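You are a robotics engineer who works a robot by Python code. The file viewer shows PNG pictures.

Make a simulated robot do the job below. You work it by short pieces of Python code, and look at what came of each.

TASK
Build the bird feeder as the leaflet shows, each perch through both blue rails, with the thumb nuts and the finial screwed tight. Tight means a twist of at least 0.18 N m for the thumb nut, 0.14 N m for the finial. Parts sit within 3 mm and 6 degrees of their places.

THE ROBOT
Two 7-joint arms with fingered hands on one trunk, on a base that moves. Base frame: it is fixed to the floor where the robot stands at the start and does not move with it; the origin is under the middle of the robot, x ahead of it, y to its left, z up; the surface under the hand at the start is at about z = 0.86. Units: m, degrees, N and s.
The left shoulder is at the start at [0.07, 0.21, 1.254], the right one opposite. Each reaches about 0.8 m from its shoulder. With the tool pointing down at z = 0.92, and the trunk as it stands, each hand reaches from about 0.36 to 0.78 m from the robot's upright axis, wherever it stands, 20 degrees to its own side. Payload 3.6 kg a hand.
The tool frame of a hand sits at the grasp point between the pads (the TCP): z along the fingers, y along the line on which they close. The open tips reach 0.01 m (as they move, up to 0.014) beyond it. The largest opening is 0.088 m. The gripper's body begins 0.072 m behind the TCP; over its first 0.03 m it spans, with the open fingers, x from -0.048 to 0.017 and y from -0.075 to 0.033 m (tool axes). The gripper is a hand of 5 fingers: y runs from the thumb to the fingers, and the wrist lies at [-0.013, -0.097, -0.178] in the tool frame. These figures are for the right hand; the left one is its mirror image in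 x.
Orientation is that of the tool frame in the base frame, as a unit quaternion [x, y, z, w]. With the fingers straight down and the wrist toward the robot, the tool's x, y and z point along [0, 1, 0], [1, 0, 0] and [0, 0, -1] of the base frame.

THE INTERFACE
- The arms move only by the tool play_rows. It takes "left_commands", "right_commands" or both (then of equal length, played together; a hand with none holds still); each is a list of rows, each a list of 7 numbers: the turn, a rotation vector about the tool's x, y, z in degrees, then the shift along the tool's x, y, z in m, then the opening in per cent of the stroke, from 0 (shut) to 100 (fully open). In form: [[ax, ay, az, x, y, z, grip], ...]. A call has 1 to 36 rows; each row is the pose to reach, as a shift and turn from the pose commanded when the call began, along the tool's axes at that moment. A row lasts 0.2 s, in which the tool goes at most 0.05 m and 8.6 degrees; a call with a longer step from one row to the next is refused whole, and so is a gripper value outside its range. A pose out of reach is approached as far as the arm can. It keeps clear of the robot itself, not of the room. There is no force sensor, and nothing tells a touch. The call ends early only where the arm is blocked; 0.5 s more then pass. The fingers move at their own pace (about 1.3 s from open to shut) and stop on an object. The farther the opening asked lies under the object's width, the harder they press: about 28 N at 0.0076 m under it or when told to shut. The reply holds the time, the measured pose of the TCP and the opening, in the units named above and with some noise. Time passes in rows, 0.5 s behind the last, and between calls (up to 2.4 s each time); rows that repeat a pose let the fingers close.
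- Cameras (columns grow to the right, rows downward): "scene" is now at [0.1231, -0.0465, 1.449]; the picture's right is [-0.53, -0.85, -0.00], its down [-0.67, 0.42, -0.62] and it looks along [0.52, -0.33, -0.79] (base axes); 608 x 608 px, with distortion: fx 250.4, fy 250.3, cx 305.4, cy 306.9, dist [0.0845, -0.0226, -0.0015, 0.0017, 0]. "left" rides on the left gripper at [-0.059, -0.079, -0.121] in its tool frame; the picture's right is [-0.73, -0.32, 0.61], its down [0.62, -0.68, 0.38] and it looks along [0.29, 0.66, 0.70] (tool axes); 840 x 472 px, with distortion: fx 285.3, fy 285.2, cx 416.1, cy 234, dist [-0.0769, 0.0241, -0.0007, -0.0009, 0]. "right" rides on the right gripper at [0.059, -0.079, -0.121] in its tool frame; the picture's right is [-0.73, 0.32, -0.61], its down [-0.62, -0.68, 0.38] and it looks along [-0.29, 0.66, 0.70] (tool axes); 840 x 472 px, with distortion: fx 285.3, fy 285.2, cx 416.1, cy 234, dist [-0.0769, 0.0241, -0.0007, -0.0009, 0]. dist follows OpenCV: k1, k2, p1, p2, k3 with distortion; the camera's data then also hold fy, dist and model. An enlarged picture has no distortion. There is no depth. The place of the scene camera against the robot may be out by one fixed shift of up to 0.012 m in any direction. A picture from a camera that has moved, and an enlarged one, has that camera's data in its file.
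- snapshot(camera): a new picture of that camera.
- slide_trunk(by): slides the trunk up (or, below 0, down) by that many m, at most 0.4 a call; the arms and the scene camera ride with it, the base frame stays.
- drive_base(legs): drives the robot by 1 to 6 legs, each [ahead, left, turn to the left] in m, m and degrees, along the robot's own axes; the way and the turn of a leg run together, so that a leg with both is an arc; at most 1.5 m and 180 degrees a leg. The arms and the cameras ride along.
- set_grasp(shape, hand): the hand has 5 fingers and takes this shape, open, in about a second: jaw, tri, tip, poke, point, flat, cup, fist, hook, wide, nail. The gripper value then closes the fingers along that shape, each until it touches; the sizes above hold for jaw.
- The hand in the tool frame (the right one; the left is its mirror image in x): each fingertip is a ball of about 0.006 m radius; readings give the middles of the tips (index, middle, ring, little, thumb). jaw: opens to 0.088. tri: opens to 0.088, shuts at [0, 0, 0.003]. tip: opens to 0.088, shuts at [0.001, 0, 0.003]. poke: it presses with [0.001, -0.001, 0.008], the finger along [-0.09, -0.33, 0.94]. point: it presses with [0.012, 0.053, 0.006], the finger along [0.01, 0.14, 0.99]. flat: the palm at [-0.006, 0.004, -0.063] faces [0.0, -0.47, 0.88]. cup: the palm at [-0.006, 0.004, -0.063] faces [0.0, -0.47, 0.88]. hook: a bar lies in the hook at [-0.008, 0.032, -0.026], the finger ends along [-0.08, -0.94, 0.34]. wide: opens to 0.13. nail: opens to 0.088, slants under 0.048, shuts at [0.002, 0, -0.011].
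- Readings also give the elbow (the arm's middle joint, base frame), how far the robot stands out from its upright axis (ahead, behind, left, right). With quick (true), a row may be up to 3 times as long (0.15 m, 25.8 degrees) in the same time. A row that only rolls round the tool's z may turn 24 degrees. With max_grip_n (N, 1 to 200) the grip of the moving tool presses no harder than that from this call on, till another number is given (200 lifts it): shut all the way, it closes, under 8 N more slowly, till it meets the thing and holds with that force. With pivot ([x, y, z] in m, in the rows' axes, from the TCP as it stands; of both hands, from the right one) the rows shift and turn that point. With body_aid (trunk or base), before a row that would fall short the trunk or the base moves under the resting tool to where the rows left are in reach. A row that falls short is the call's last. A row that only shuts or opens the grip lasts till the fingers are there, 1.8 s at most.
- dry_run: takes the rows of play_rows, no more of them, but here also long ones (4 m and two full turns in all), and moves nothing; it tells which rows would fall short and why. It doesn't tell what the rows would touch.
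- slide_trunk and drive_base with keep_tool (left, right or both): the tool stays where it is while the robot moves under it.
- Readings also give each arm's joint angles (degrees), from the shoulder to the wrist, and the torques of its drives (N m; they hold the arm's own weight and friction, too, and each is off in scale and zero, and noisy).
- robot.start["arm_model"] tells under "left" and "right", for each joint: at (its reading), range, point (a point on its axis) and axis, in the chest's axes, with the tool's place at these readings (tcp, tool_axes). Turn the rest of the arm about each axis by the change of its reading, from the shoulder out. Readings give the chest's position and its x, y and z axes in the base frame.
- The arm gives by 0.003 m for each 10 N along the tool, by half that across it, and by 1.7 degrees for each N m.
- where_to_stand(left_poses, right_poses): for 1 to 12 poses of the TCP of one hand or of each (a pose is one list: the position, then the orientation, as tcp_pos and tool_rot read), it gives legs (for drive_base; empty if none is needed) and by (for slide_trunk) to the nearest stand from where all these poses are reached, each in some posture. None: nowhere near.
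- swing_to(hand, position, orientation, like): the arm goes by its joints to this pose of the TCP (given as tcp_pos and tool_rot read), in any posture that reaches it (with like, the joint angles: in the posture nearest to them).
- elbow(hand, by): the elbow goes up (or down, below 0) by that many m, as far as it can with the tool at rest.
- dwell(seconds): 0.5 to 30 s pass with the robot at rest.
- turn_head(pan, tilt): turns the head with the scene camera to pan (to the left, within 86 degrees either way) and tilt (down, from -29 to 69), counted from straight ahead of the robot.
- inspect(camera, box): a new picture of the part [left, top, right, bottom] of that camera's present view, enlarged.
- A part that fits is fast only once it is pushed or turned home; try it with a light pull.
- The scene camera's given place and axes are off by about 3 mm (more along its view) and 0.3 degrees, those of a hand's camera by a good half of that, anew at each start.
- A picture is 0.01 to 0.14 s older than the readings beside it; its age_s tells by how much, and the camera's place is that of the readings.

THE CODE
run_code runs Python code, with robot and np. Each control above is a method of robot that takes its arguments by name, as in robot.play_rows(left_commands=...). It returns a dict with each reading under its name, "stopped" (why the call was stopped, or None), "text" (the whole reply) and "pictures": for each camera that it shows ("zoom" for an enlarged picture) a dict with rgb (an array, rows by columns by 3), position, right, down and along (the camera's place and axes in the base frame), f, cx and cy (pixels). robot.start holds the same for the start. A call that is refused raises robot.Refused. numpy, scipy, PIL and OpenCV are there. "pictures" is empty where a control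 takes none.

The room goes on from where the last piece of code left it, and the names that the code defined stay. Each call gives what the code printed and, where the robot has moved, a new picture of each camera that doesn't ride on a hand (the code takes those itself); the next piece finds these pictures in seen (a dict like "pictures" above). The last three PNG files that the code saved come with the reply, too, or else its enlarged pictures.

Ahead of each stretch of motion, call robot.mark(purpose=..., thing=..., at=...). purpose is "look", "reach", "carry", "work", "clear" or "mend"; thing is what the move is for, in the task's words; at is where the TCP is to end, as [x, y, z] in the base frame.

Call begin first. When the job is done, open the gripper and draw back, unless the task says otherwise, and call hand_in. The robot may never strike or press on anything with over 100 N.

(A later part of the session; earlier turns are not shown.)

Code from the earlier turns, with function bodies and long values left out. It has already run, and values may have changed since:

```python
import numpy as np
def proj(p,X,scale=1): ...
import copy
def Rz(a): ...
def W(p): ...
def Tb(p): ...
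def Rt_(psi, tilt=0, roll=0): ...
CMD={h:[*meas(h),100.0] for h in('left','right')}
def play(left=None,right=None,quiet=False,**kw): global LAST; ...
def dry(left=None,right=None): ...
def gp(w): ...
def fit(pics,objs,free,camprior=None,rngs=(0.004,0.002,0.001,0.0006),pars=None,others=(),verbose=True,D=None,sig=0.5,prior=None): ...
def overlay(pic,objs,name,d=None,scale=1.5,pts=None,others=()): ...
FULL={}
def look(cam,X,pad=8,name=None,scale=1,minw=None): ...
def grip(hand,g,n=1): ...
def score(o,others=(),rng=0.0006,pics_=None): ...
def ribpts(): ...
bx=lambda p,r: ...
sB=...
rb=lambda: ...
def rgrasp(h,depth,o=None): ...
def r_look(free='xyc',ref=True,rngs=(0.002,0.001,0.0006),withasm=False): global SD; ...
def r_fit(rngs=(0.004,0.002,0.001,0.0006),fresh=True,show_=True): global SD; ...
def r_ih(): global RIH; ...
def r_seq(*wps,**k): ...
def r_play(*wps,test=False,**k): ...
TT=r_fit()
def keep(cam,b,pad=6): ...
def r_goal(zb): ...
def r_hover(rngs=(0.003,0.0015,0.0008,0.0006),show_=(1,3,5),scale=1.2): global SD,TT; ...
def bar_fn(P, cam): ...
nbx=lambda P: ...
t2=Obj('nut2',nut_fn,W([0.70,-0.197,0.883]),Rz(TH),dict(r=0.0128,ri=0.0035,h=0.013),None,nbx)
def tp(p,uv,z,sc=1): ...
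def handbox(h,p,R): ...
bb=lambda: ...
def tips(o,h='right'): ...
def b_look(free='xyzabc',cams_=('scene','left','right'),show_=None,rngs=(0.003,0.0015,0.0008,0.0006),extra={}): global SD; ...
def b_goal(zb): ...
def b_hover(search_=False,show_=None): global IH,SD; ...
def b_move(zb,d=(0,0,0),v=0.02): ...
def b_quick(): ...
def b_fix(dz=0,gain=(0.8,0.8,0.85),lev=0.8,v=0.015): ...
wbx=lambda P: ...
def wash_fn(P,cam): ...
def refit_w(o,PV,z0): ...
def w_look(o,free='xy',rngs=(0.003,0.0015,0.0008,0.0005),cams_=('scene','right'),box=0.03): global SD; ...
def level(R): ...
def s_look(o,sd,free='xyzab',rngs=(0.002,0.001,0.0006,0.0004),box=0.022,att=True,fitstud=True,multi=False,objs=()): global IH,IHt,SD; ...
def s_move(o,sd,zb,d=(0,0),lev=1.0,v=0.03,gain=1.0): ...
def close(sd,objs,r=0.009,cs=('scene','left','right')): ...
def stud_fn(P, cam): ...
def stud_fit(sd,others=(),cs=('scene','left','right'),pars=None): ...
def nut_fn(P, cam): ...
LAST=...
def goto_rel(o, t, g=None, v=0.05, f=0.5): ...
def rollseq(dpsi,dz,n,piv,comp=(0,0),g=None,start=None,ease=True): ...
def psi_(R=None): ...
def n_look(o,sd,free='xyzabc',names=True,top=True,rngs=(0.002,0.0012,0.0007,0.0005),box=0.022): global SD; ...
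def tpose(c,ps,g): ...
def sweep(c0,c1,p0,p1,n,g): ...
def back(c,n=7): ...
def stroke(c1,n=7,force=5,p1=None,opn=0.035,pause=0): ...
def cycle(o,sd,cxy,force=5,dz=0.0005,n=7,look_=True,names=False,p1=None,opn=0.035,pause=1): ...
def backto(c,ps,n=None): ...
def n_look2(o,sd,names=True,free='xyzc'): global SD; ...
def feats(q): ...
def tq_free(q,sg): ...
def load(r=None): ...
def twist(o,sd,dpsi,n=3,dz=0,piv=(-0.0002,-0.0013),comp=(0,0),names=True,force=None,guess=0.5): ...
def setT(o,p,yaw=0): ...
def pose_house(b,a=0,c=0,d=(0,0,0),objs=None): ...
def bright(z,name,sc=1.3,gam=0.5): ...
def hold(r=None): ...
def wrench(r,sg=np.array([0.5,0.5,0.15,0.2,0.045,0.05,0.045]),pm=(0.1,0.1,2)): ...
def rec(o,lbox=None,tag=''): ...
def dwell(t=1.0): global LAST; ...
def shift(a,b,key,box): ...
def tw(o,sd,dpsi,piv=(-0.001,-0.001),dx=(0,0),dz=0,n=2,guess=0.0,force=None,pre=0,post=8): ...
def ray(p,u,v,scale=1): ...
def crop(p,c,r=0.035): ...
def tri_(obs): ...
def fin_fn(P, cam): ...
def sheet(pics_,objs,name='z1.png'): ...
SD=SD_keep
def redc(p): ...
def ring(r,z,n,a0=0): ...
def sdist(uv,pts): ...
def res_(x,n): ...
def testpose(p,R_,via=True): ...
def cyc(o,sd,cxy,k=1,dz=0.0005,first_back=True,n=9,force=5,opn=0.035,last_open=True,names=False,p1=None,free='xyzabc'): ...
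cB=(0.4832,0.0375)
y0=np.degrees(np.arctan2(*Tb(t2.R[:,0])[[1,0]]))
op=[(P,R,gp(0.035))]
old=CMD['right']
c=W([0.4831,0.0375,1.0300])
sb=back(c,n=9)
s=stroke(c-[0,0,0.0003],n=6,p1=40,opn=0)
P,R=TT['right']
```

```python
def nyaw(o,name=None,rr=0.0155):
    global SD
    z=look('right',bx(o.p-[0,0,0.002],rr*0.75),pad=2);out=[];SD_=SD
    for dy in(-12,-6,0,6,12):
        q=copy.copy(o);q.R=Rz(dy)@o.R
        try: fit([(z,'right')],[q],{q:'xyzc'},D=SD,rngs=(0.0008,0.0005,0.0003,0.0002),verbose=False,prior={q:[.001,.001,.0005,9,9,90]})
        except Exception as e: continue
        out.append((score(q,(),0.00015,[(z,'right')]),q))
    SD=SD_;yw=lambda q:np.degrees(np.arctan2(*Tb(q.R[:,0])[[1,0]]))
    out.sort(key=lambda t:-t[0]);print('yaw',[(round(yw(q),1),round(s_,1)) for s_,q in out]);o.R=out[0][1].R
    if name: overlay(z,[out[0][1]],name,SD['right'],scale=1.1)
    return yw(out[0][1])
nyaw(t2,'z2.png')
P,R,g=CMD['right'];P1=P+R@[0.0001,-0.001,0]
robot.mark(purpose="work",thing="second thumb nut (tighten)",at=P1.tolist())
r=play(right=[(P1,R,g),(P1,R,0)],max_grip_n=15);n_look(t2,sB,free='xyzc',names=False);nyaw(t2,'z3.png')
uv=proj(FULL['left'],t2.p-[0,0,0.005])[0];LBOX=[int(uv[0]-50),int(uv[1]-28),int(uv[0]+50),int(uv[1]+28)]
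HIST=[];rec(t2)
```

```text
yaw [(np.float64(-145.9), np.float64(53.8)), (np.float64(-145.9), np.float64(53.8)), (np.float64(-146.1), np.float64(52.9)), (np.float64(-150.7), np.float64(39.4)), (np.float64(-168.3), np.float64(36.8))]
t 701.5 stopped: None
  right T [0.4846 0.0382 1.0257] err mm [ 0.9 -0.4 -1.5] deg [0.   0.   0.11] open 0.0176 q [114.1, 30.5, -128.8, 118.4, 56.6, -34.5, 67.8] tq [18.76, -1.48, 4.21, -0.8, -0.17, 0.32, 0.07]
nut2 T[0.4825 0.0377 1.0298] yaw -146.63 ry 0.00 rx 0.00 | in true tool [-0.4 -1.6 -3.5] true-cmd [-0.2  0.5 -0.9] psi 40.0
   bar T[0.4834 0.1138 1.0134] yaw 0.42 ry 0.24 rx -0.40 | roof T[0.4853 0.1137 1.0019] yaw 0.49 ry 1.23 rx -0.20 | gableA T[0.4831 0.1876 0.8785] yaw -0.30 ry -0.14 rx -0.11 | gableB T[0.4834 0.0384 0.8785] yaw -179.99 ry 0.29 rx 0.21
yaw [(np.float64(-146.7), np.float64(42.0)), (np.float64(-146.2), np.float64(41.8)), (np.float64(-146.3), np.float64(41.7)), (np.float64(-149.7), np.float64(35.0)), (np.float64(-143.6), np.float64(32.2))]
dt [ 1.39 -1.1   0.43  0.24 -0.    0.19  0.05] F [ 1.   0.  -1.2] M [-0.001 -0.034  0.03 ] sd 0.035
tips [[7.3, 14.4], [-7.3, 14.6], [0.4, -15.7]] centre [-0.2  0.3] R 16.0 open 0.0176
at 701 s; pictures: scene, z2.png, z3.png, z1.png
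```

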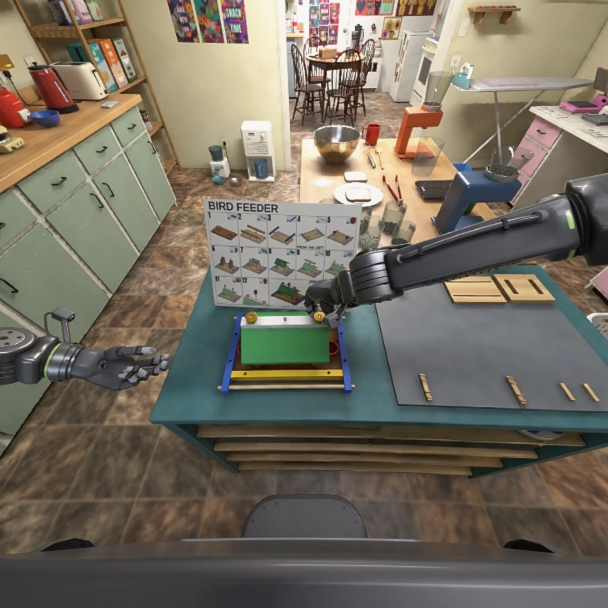

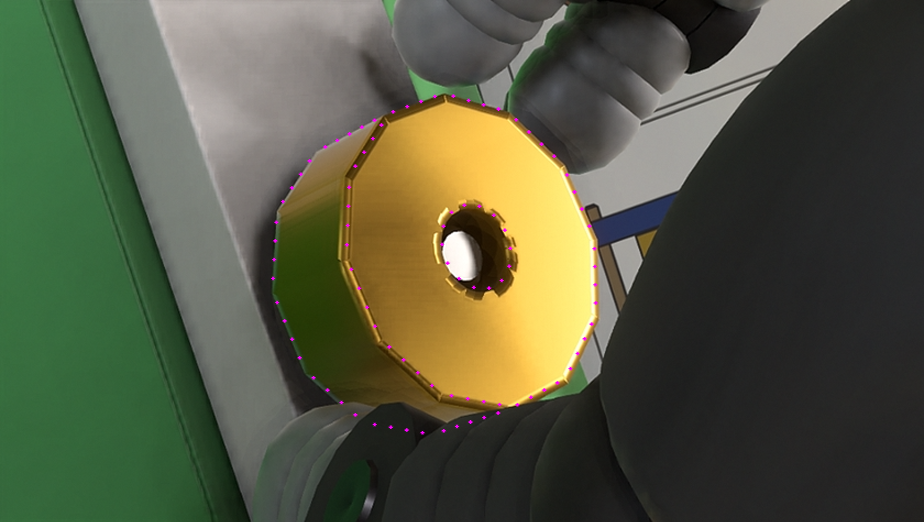

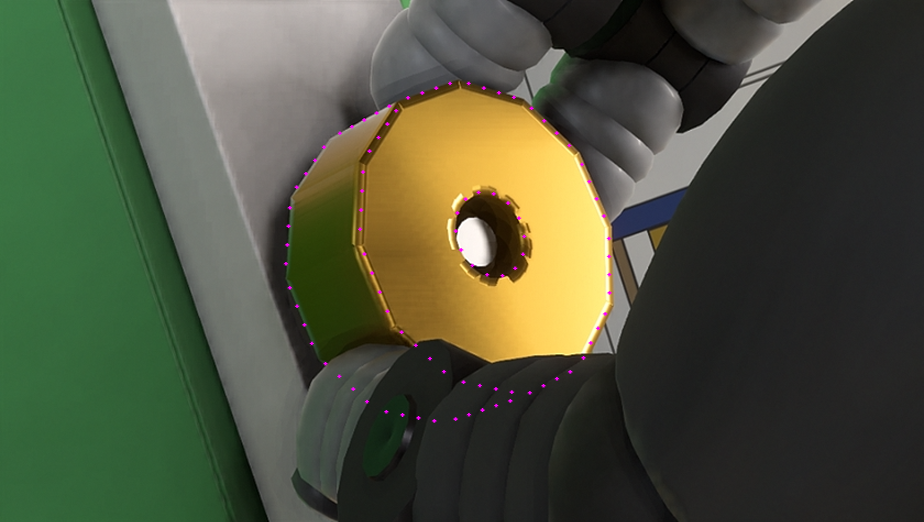

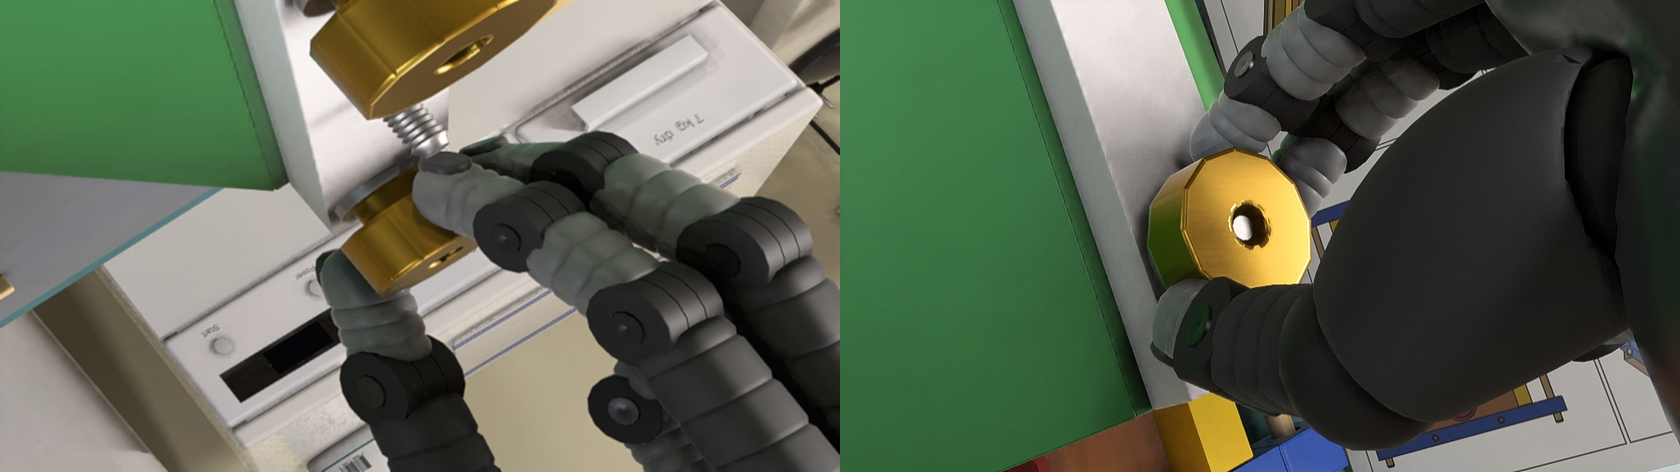

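```python
def tw(o,sd,dpsi,piv=(-0.0005,-0.001),dx=(0,0),dz=0,n=3,guess=0.5,force=None,pre=0,post=4):
    P,R,g=CMD['right'];d=Tb(R@[dx[0],dx[1],0]);s=rollseq(dpsi,dz,n,piv,comp=d[:2],g=0,ease=False);kw={} if force is None else dict(max_grip_n=force)
    r=play(right=[(P,R,0)]*pre+s+[s[-1]]*post,quiet=True,**kw);o.R=Rz(dpsi*guess)@o.R;print('t',r['time'])
    R0=o.R.copy();n_look(o,sd,free='xyzc',names=False);o.R=R0;nyaw(o,'z2.png');rec(o)
tw(t2,sB,-14,force=15,dx=(-0.0003,0))
```

```text
t 703.2
nut2 T[0.483  0.0376 1.0295] yaw -159.84 ry 0.00 rx 0.00 | in true tool [-0.5 -1.3 -3.4] true-cmd [-0.2  0.4 -1.2] psi 26.0
   bar T[0.4836 0.1135 1.0133] yaw 0.56 ry 0.22 rx -0.16 | roof T[0.4854 0.1134 1.0018] yaw 0.55 ry 1.29 rx -0.11 | gableA T[0.4831 0.1876 0.8785] yaw -0.30 ry -0.05 rx -0.06 | gableB T[0.4834 0.0385 0.8785] yaw -179.99 ry 0.25 rx 0.29
yaw [(np.float64(-158.0), np.float64(41.8)), (np.float64(-157.5), np.float64(40.5)), (np.float64(-158.8), np.float64(38.9)), (np.float64(-135.6), np.float64(34.8)), (np.float64(-150.2), np.float64(30.3))]
dt [ 1.69  0.25  0.58 -0.17 -0.04  0.15  0.07] F [ 0.  -0.1 -2.1] M [ 0.042  0.101 -0.008] sd 0.035
tips [[7.3, 14.4], [-7.3, 14.6], [-0.9, -16.2]] centre [-0.2  0. ] R 16.2 open 0.0174
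at 703 s; pictures: scene, z2.png, z1.png
```

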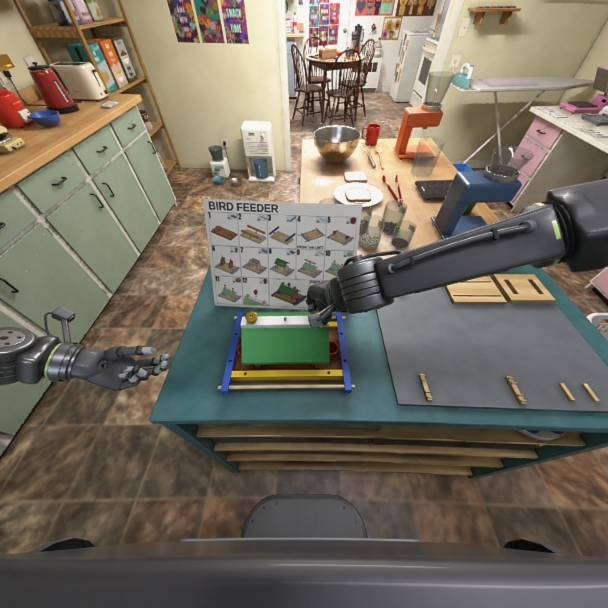

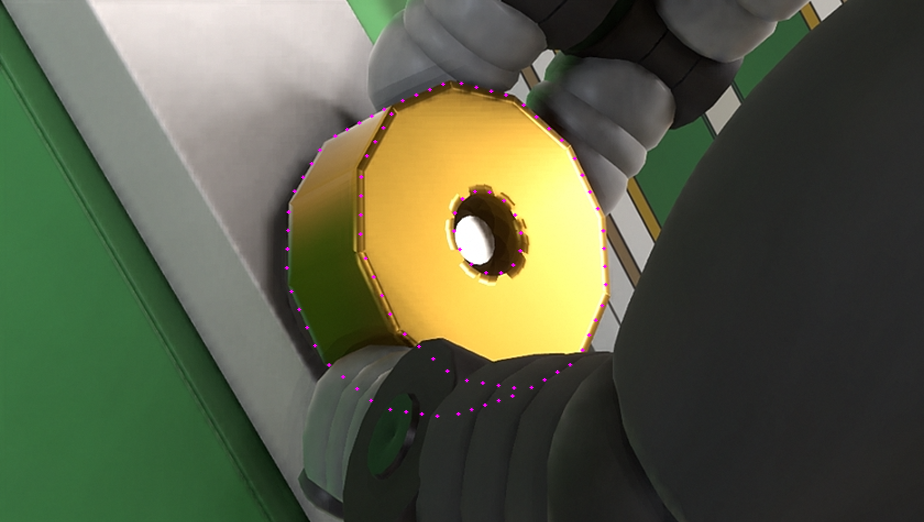

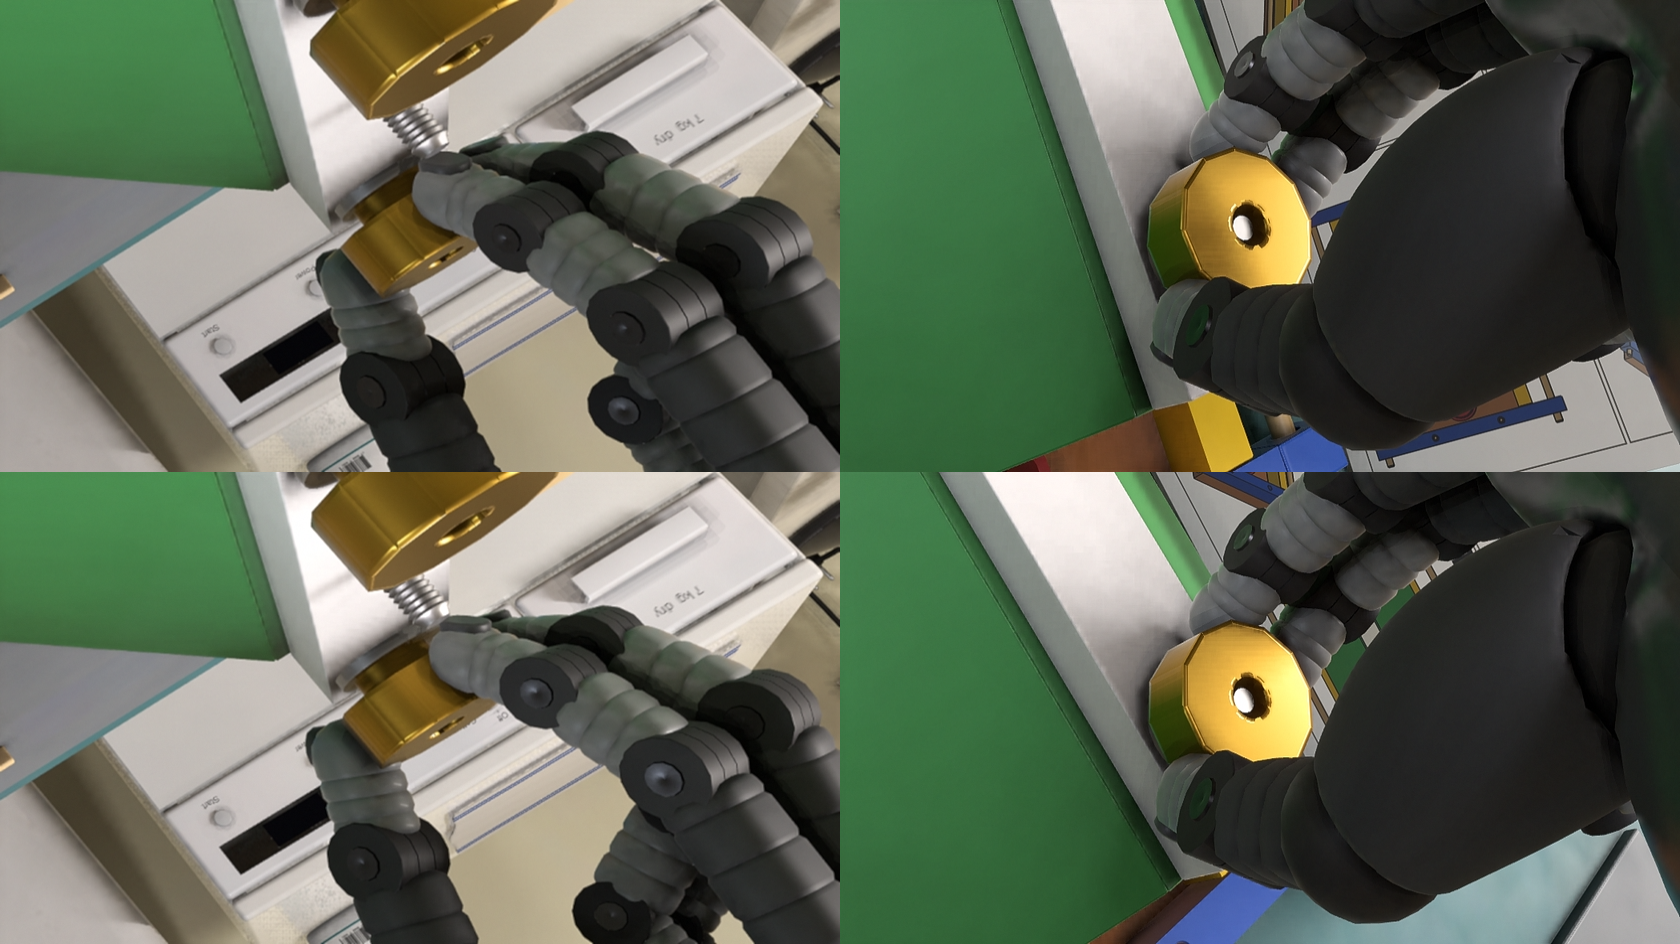

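```python
tw(t2,sB,-18,force=19,dz=-0.0003,guess=0.7,n=4)
```

```text
t 704.9
nut2 T[0.4834 0.0378 1.0295] yaw -176.65 ry 0.00 rx 0.00 | in true tool [ 0.1 -1.3 -3.5] true-cmd [ 0.3 -0.1 -0.9] psi 8.0
   bar T[0.4838 0.1132 1.0132] yaw 0.72 ry 0.21 rx -0.13 | roof T[0.4855 0.1133 1.0019] yaw 0.70 ry 1.33 rx -0.09 | gableA T[0.4831 0.1874 0.8785] yaw -0.30 ry -0.01 rx -0.05 | gableB T[0.4836 0.0386 0.8785] yaw -179.99 ry -0.06 rx 0.41
yaw [(np.float64(-177.0), np.float64(40.8)), (np.float64(-175.1), np.float64(35.0)), (np.float64(-176.1), np.float64(35.0)), (np.float64(-164.1), np.float64(30.6)), (np.float64(-157.0), np.float64(24.6))]
dt [ 1.63  0.15  0.44 -0.18 -0.11 -0.02  0.06] F [-0.2 -0.1 -1.9] M [0.014 0.042 0.028] sd 0.036
tips [[7.9, 14.7], [-6.6, 13.4], [-0.9, -16.2]] centre [ 1.9 -0.3] R 16.1 open 0.0162
at 705 s; pictures: scene, z2.png, z1.png
```

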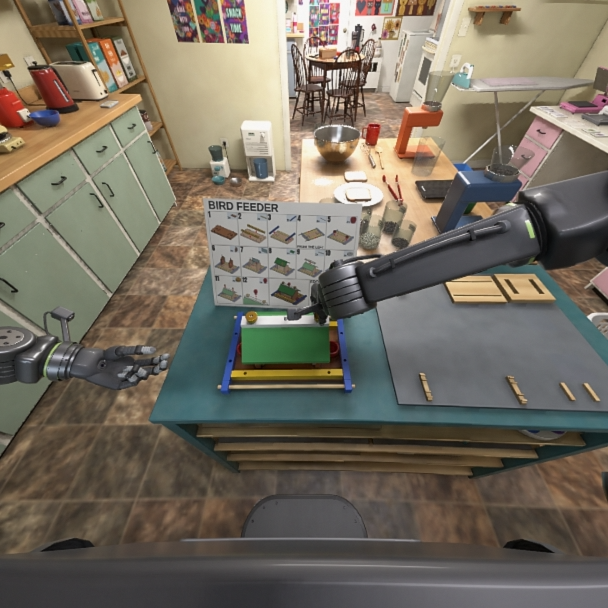

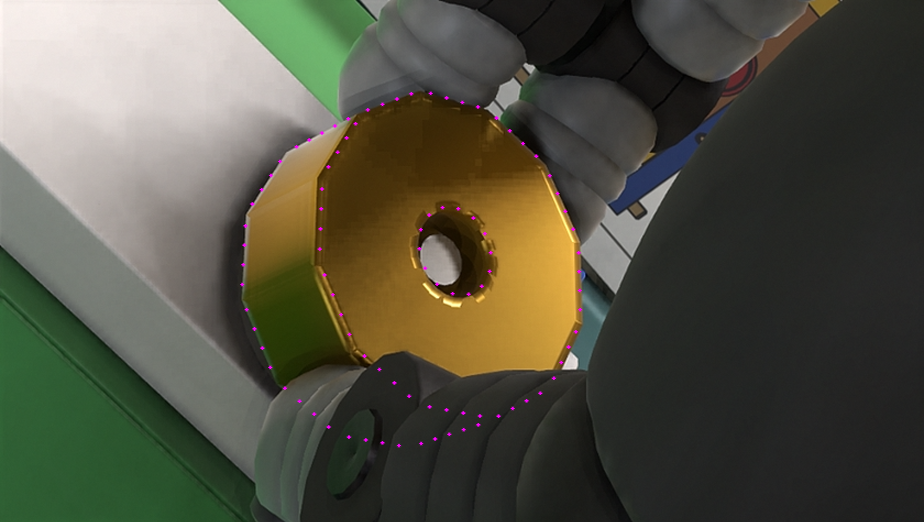

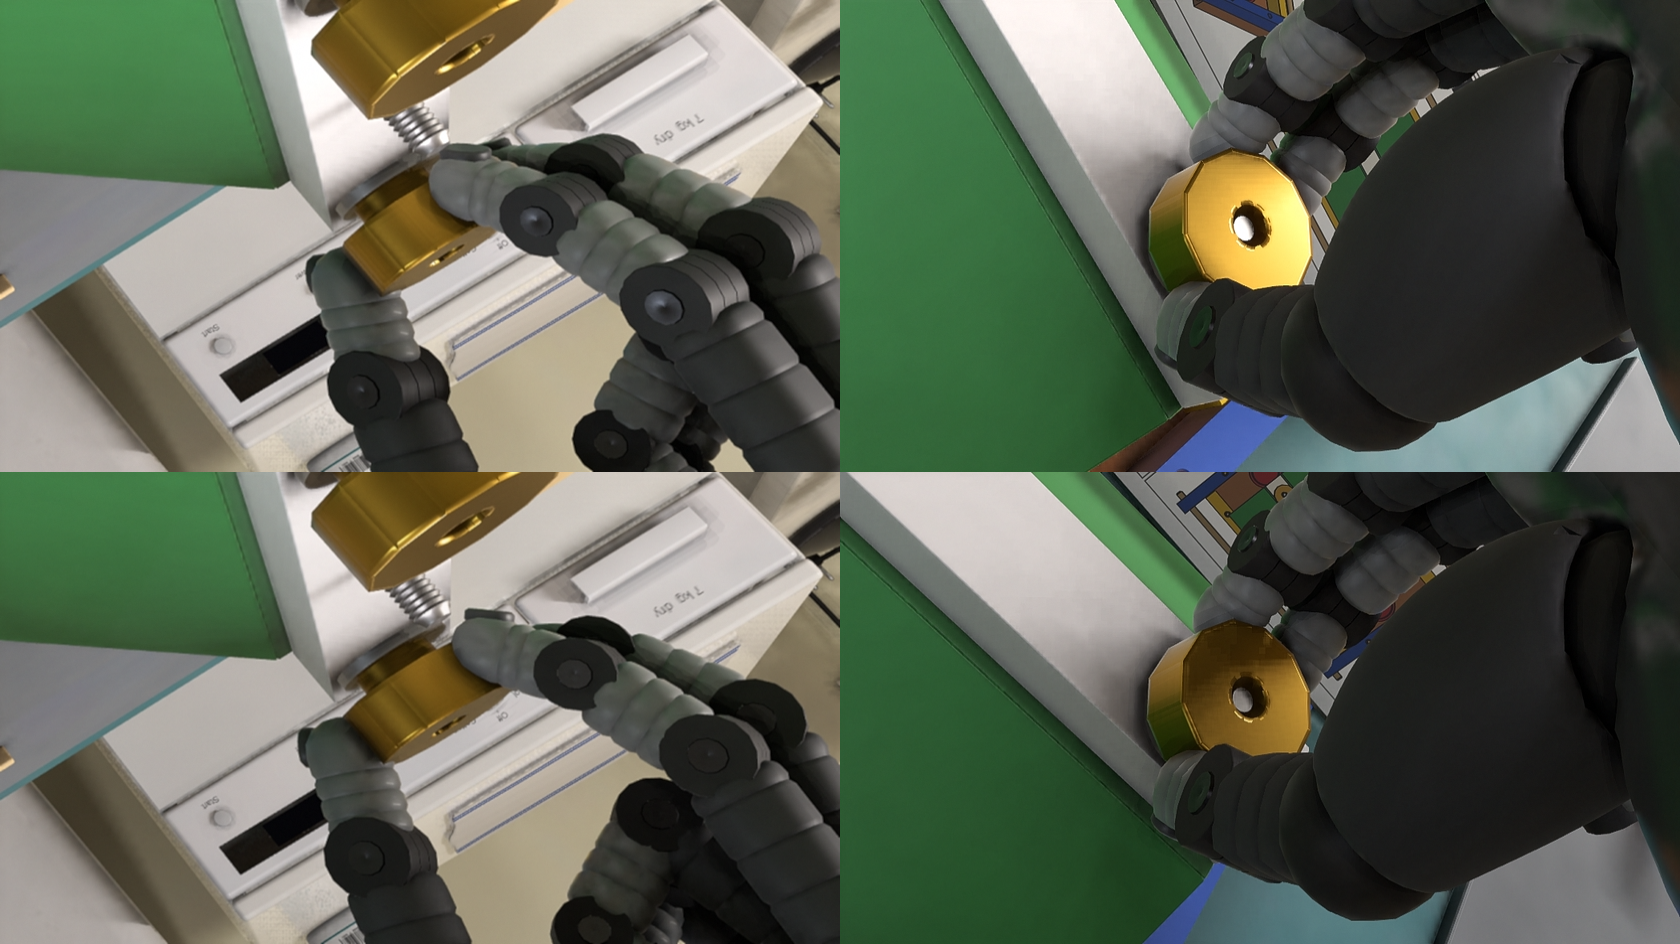

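```python
tw(t2,sB,-22,force=21,dz=-0.0003,guess=0.8,n=4,dx=(0.0004,0))
```

```text
t 706.6
nut2 T[0.4836 0.0371 1.0296] yaw 163.33 ry 0.00 rx 0.00 | in true tool [-0.3 -1.2 -3.7] true-cmd [ 0.3 -0.9 -0.6] psi -14.0
   bar T[0.4843 0.113  1.0128] yaw 0.69 ry 0.26 rx -0.03 | roof T[0.4859 0.1131 1.0018] yaw 0.57 ry 1.39 rx -0.12 | gableA T[0.4832 0.1873 0.8785] yaw -0.30 ry 0.15 rx 0.06 | gableB T[0.4837 0.0386 0.8785] yaw -179.99 ry -0.44 rx 0.50
yaw [(np.float64(163.6), np.float64(49.6)), (np.float64(163.5), np.float64(48.6)), (np.float64(163.6), np.float64(48.6)), (np.float64(163.5), np.float64(48.5)), (np.float64(176.0), np.float64(33.4))]
dt [ 1.92  0.79 -0.44 -0.61 -0.03 -0.46  0.03] F [-1.8  1.2 -1.5] M [0.075 0.027 0.058] sd 0.035
tips [[7.9, 14.7], [-8.4, 12.9], [-2.1, -16.1]] centre [ 1.3 -0.2] R 16.3 open 0.0162
at 707 s; pictures: scene, z2.png, z1.png
```

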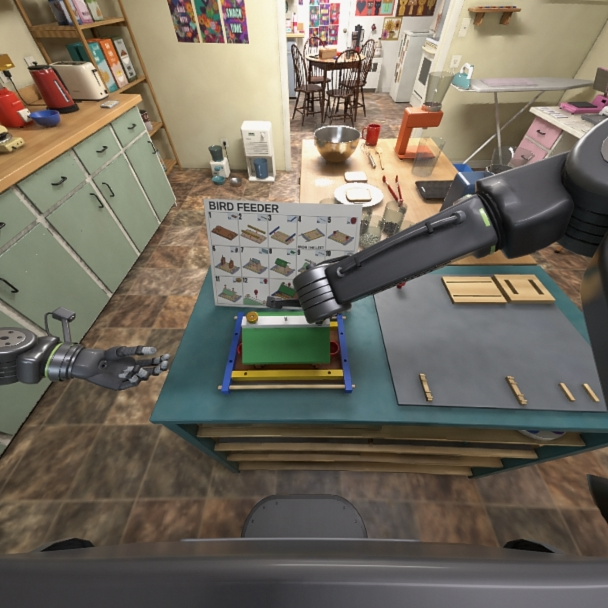

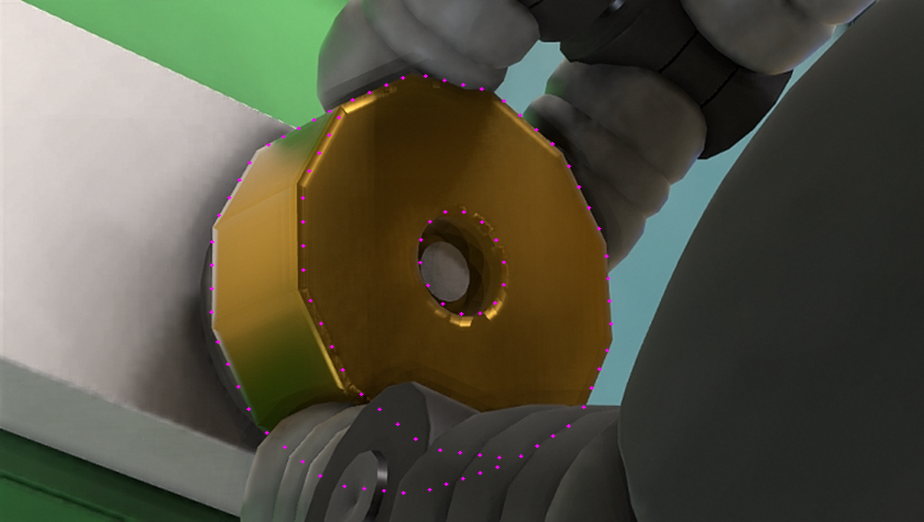

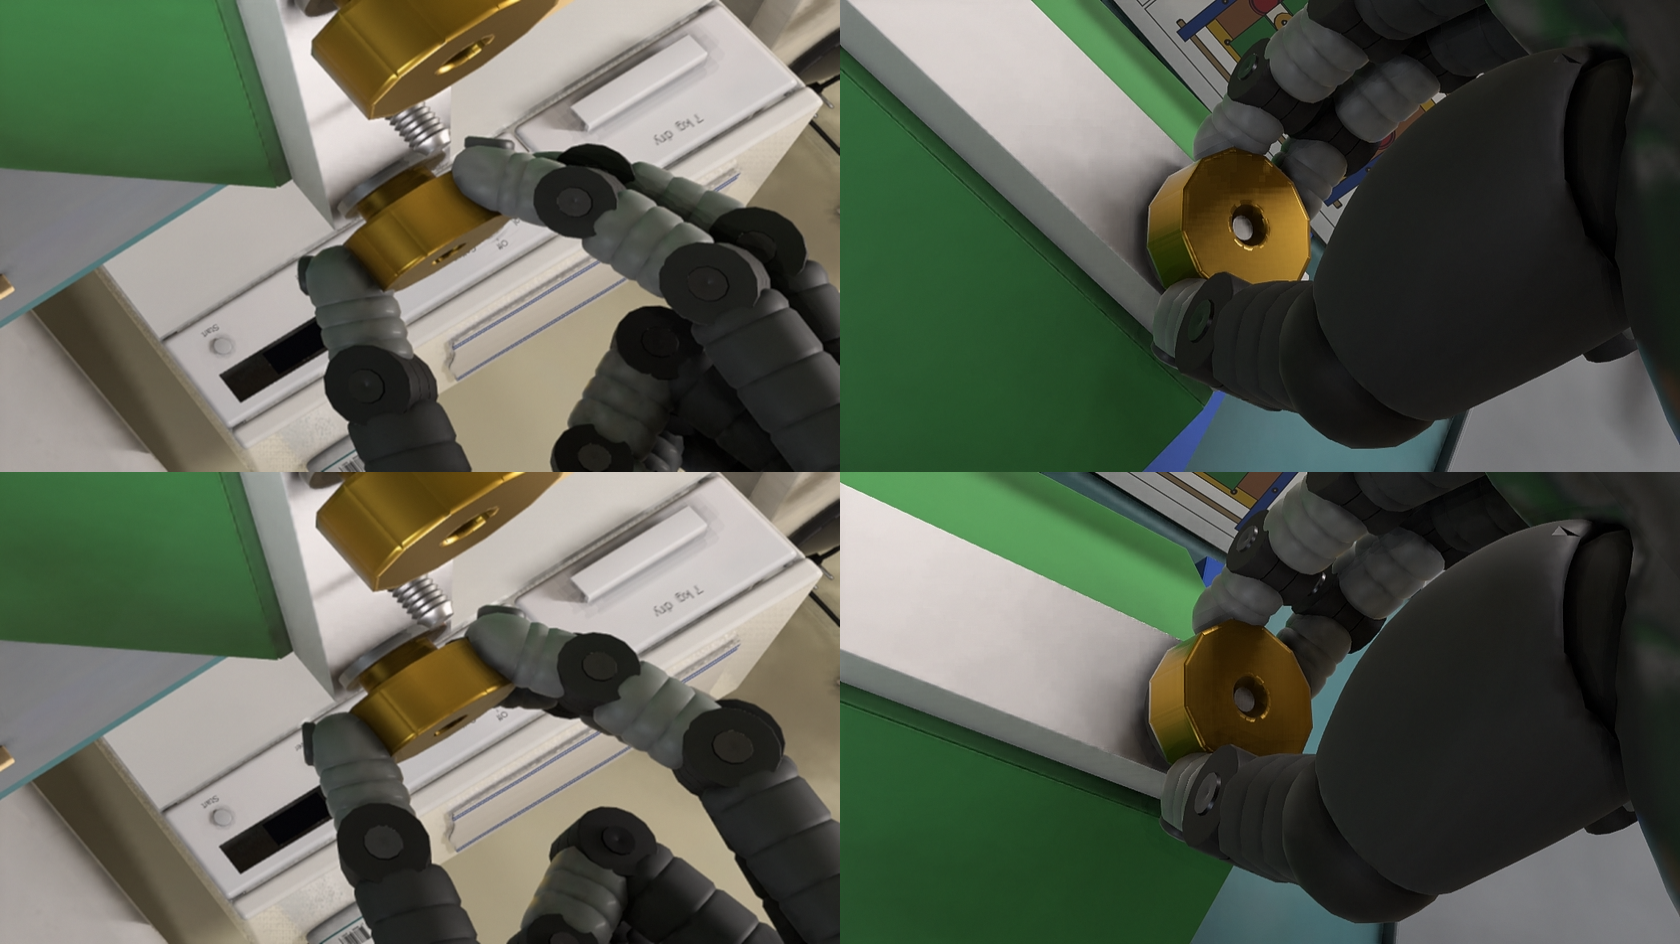

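```python
tw(t2,sB,-18,force=23,dz=-0.0002,guess=0.8,n=4,dx=(0.001,-0.0003),post=5)
```

```text
t 708.5
nut2 T[0.4835 0.0375 1.0296] yaw 145.34 ry 0.00 rx 0.00 | in true tool [-0.8 -1.4 -3.6] true-cmd [ 0.6 -1.2 -0.4] psi -32.0
   bar T[0.4843 0.113  1.0129] yaw 0.55 ry 0.59 rx -0.08 | roof T[0.486  0.1132 1.0017] yaw 0.50 ry 1.44 rx -0.02 | gableA T[0.4834 0.1872 0.8785] yaw -0.30 ry 0.21 rx 0.08 | gableB T[0.4837 0.0386 0.8785] yaw -179.99 ry -0.59 rx 0.55
yaw [(np.float64(144.7), np.float64(42.1)), (np.float64(144.2), np.float64(41.6)), (np.float64(144.5), np.float64(41.5)), (np.float64(166.5), np.float64(31.8)), (np.float64(149.3), np.float64(31.1))]
dt [ 1.29  0.96  0.15 -0.3  -0.05 -0.19  0.15] F [-0.3  0.4 -1.8] M [0.039 0.065 0.124] sd 0.034
tips [[5.5, 13.2], [-8.4, 12.9], [-2.1, -16.1]] centre [-1.2 -0.7] R 15.4 open 0.015
at 709 s; pictures: scene, z2.png, z1.png
```

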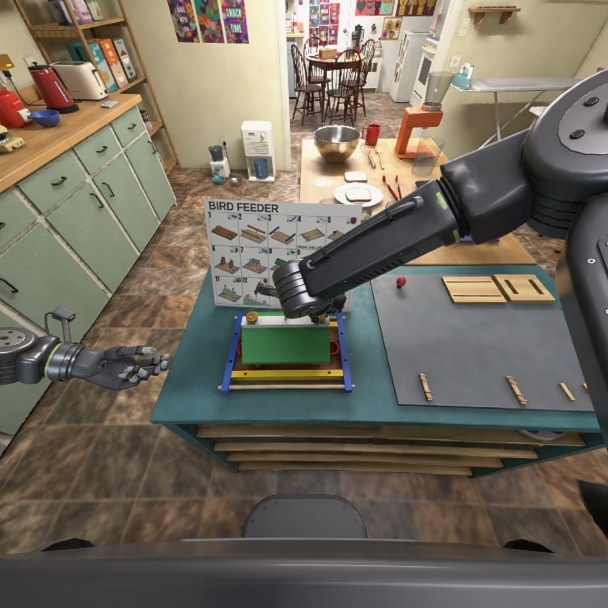

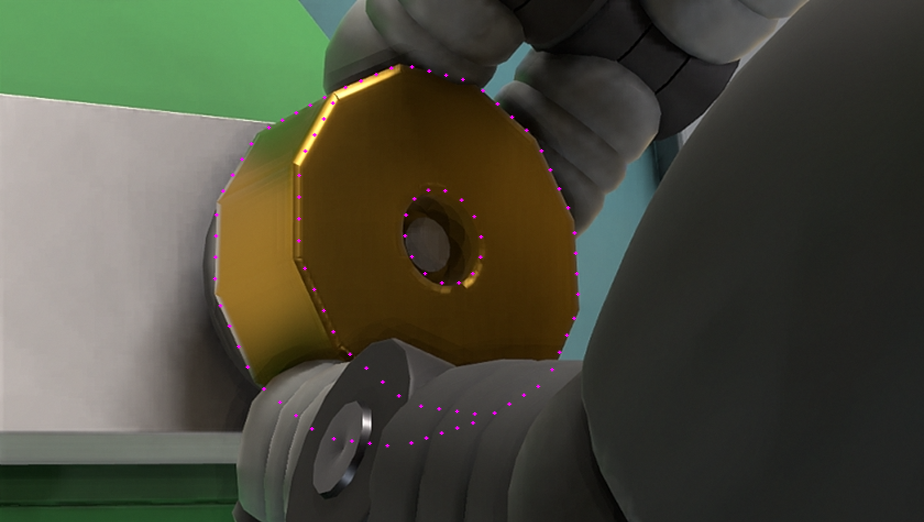

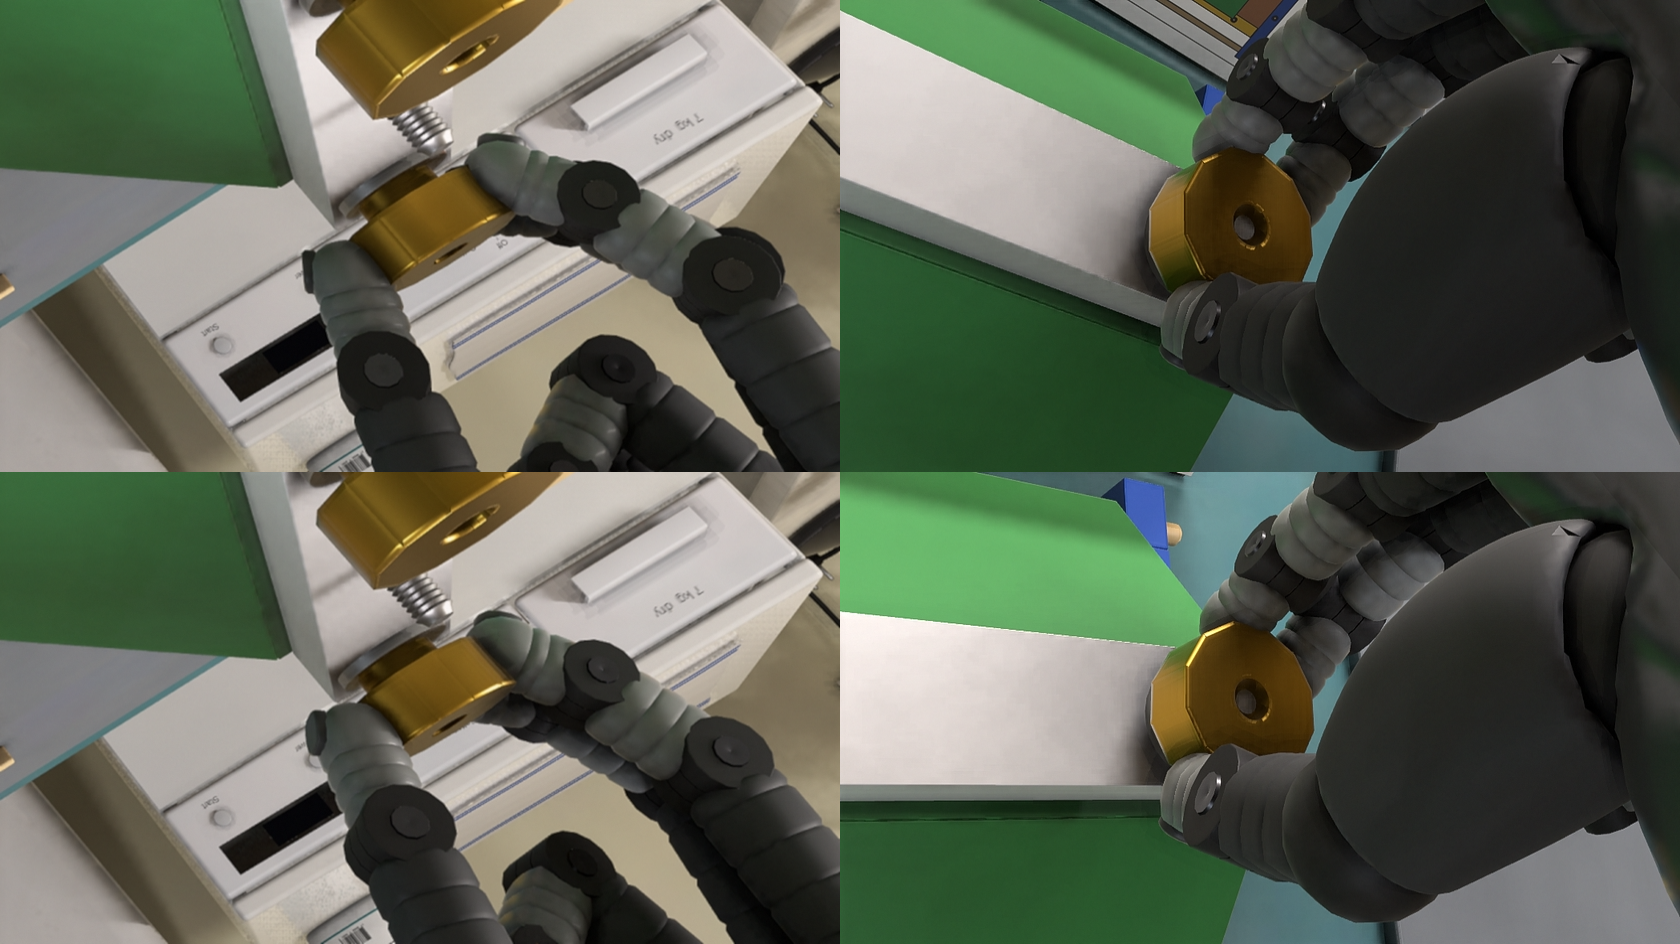

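```python
s=rollseq(-15,0,3,(-0.0005,-0.001),g=0);r=dry(right=s)
if 'every row' in r['text']: tw(t2,sB,-15,force=25,dz=-0.0001,guess=0.8,n=4,dx=(0.0002,-0.0002),post=6)
```

```text
every row is in reach
right fingertips at the last pose, as now bent (base frame): [[0.481, -0.131, 1.023], [0.469, -0.136, 1.023], [0.45, -0.126, 1.081], [0.44, -0.129, 1.085], [0.462, -0.107, 1.024]]
t 710.6
nut2 T[0.4834 0.0379 1.0296] yaw 136.60 ry 0.00 rx 0.00 | in true tool [-1.1 -1.  -3.5] true-cmd [ 0.5 -0.8 -0.2] psi -47.0
   bar T[0.4844 0.1134 1.0129] yaw 0.38 ry 0.36 rx -0.23 | roof T[0.486  0.1134 1.0015] yaw 0.37 ry 1.66 rx -0.13 | gableA T[0.4835 0.1874 0.8785] yaw -0.30 ry 0.25 rx -0.16 | gableB T[0.4837 0.0386 0.8785] yaw -180.00 ry -0.65 rx 0.68
yaw [(np.float64(136.9), np.float64(41.8)), (np.float64(137.4), np.float64(41.3)), (np.float64(136.8), np.float64(41.2)), (np.float64(136.1), np.float64(41.2)), (np.float64(124.3), np.float64(30.3))]
dt [ 0.58  0.46  0.32 -0.26 -0.08  0.15  0.17] F [ 1.  -0.3 -0.3] M [0.023 0.059 0.125] sd 0.033
tips [[7.0, 13.0], [-9.4, 13.0], [-2.8, -15.2]] centre [-1.2  0. ] R 15.3 open 0.0145
at 711 s; pictures: scene, z2.png, z1.png
```

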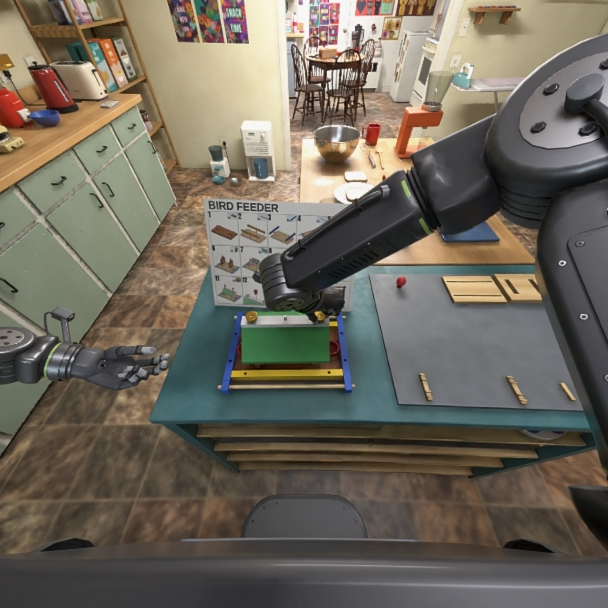

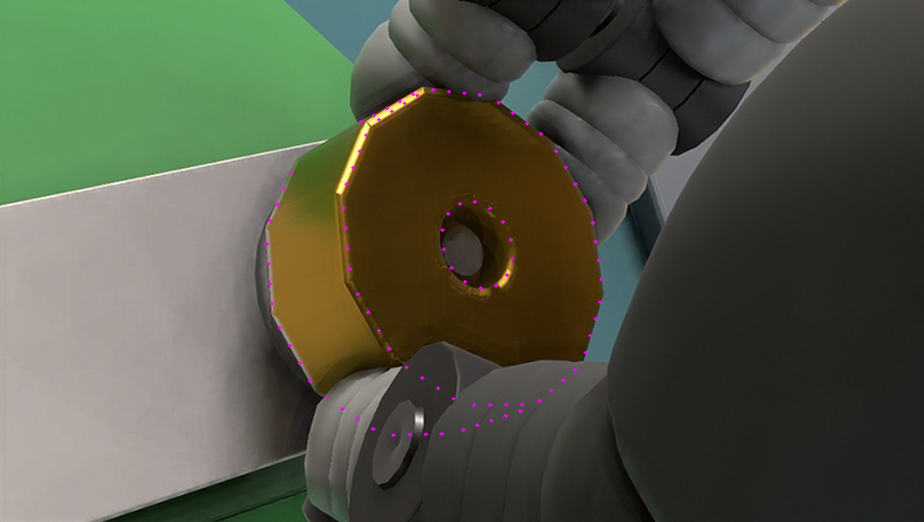

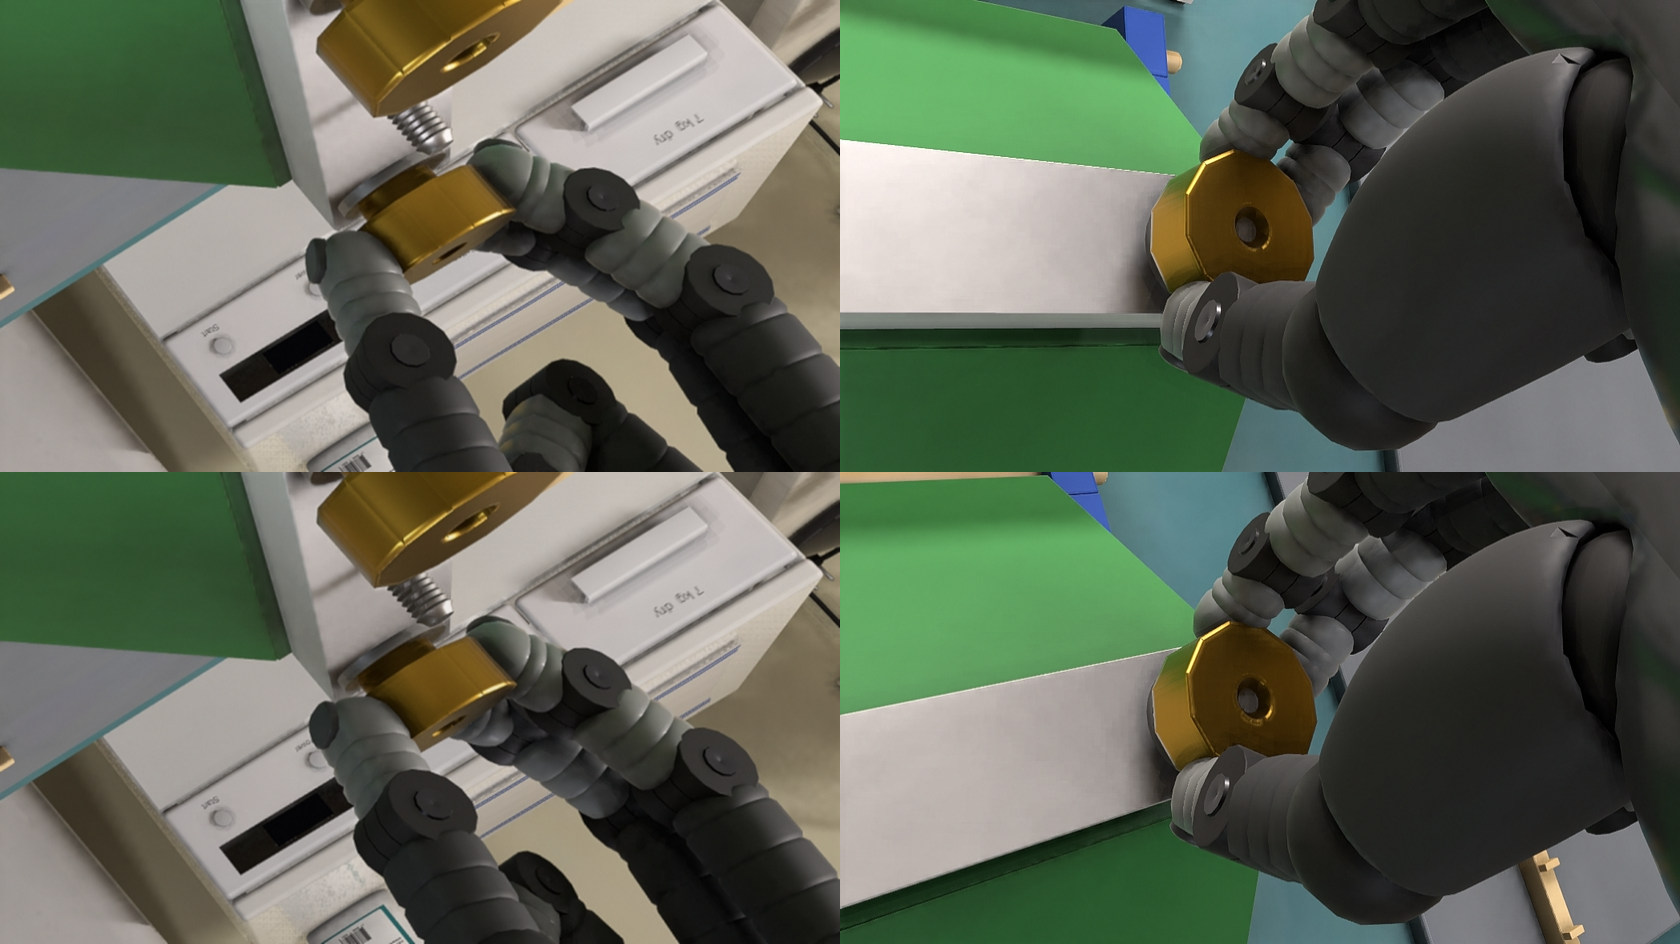

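```python
P,R,g=CMD['right'];op=[(P,R,gp(0.033))]
c=W([0.4831,0.0377,1.0296]);R1=Rt_(30);P1=c-R1@np.array([-0.0012,-0.0008,-0.003])-W([-0.0005,0.0004,-0.0004])
t=np.cumsum([0.6,1,1,1,0.6])/4.2;p0=psi_()
s=[(P+(P1-P)*a,Rt_(p0+(30-p0)*a),gp(0.033)) for a in t]
r=play(right=op+s,max_grip_n=15);R0=t2.R.copy();n_look(t2,sB,free='xyzc',names=False);t2.R=R0;nyaw(t2,'z2.png')
```

```text
t 713.3 stopped: None
  right T [0.4822 0.0398 1.0276] err mm [-1.4  1.1  0.6] deg [ 0.07 -0.15  0.2 ] open 0.0332 q [113.6, 29.3, -127.2, 120.3, 52.4, -42.8, 80.9] tq [16.96, 0.28, 3.81, -1.22, -0.19, 0.08, 0.01]
nut2 T[0.4832 0.0377 1.0297] yaw 133.42 ry 0.00 rx 0.00 | in true tool [-1.  -0.9 -2.1] true-cmd [-0.2  0.3  0.6] psi 30.0
   bar T[0.4847 0.1137 1.0124] yaw 0.71 ry -0.28 rx 0.34 | roof T[0.4861 0.1133 1.0017] yaw 0.39 ry 1.30 rx -0.10 | gableA T[0.4836 0.1874 0.8785] yaw -0.30 ry 0.15 rx -0.20 | gableB T[0.4837 0.0386 0.8785] yaw -179.99 ry -0.58 rx 0.60
yaw [(np.float64(139.1), np.float64(44.6)), (np.float64(138.4), np.float64(43.0)), (np.float64(146.5), np.float64(41.8)), (np.float64(132.0), np.float64(41.0)), (np.float64(127.6), np.float64(38.2))]
at 713 s; pictures: scene, z2.png
```

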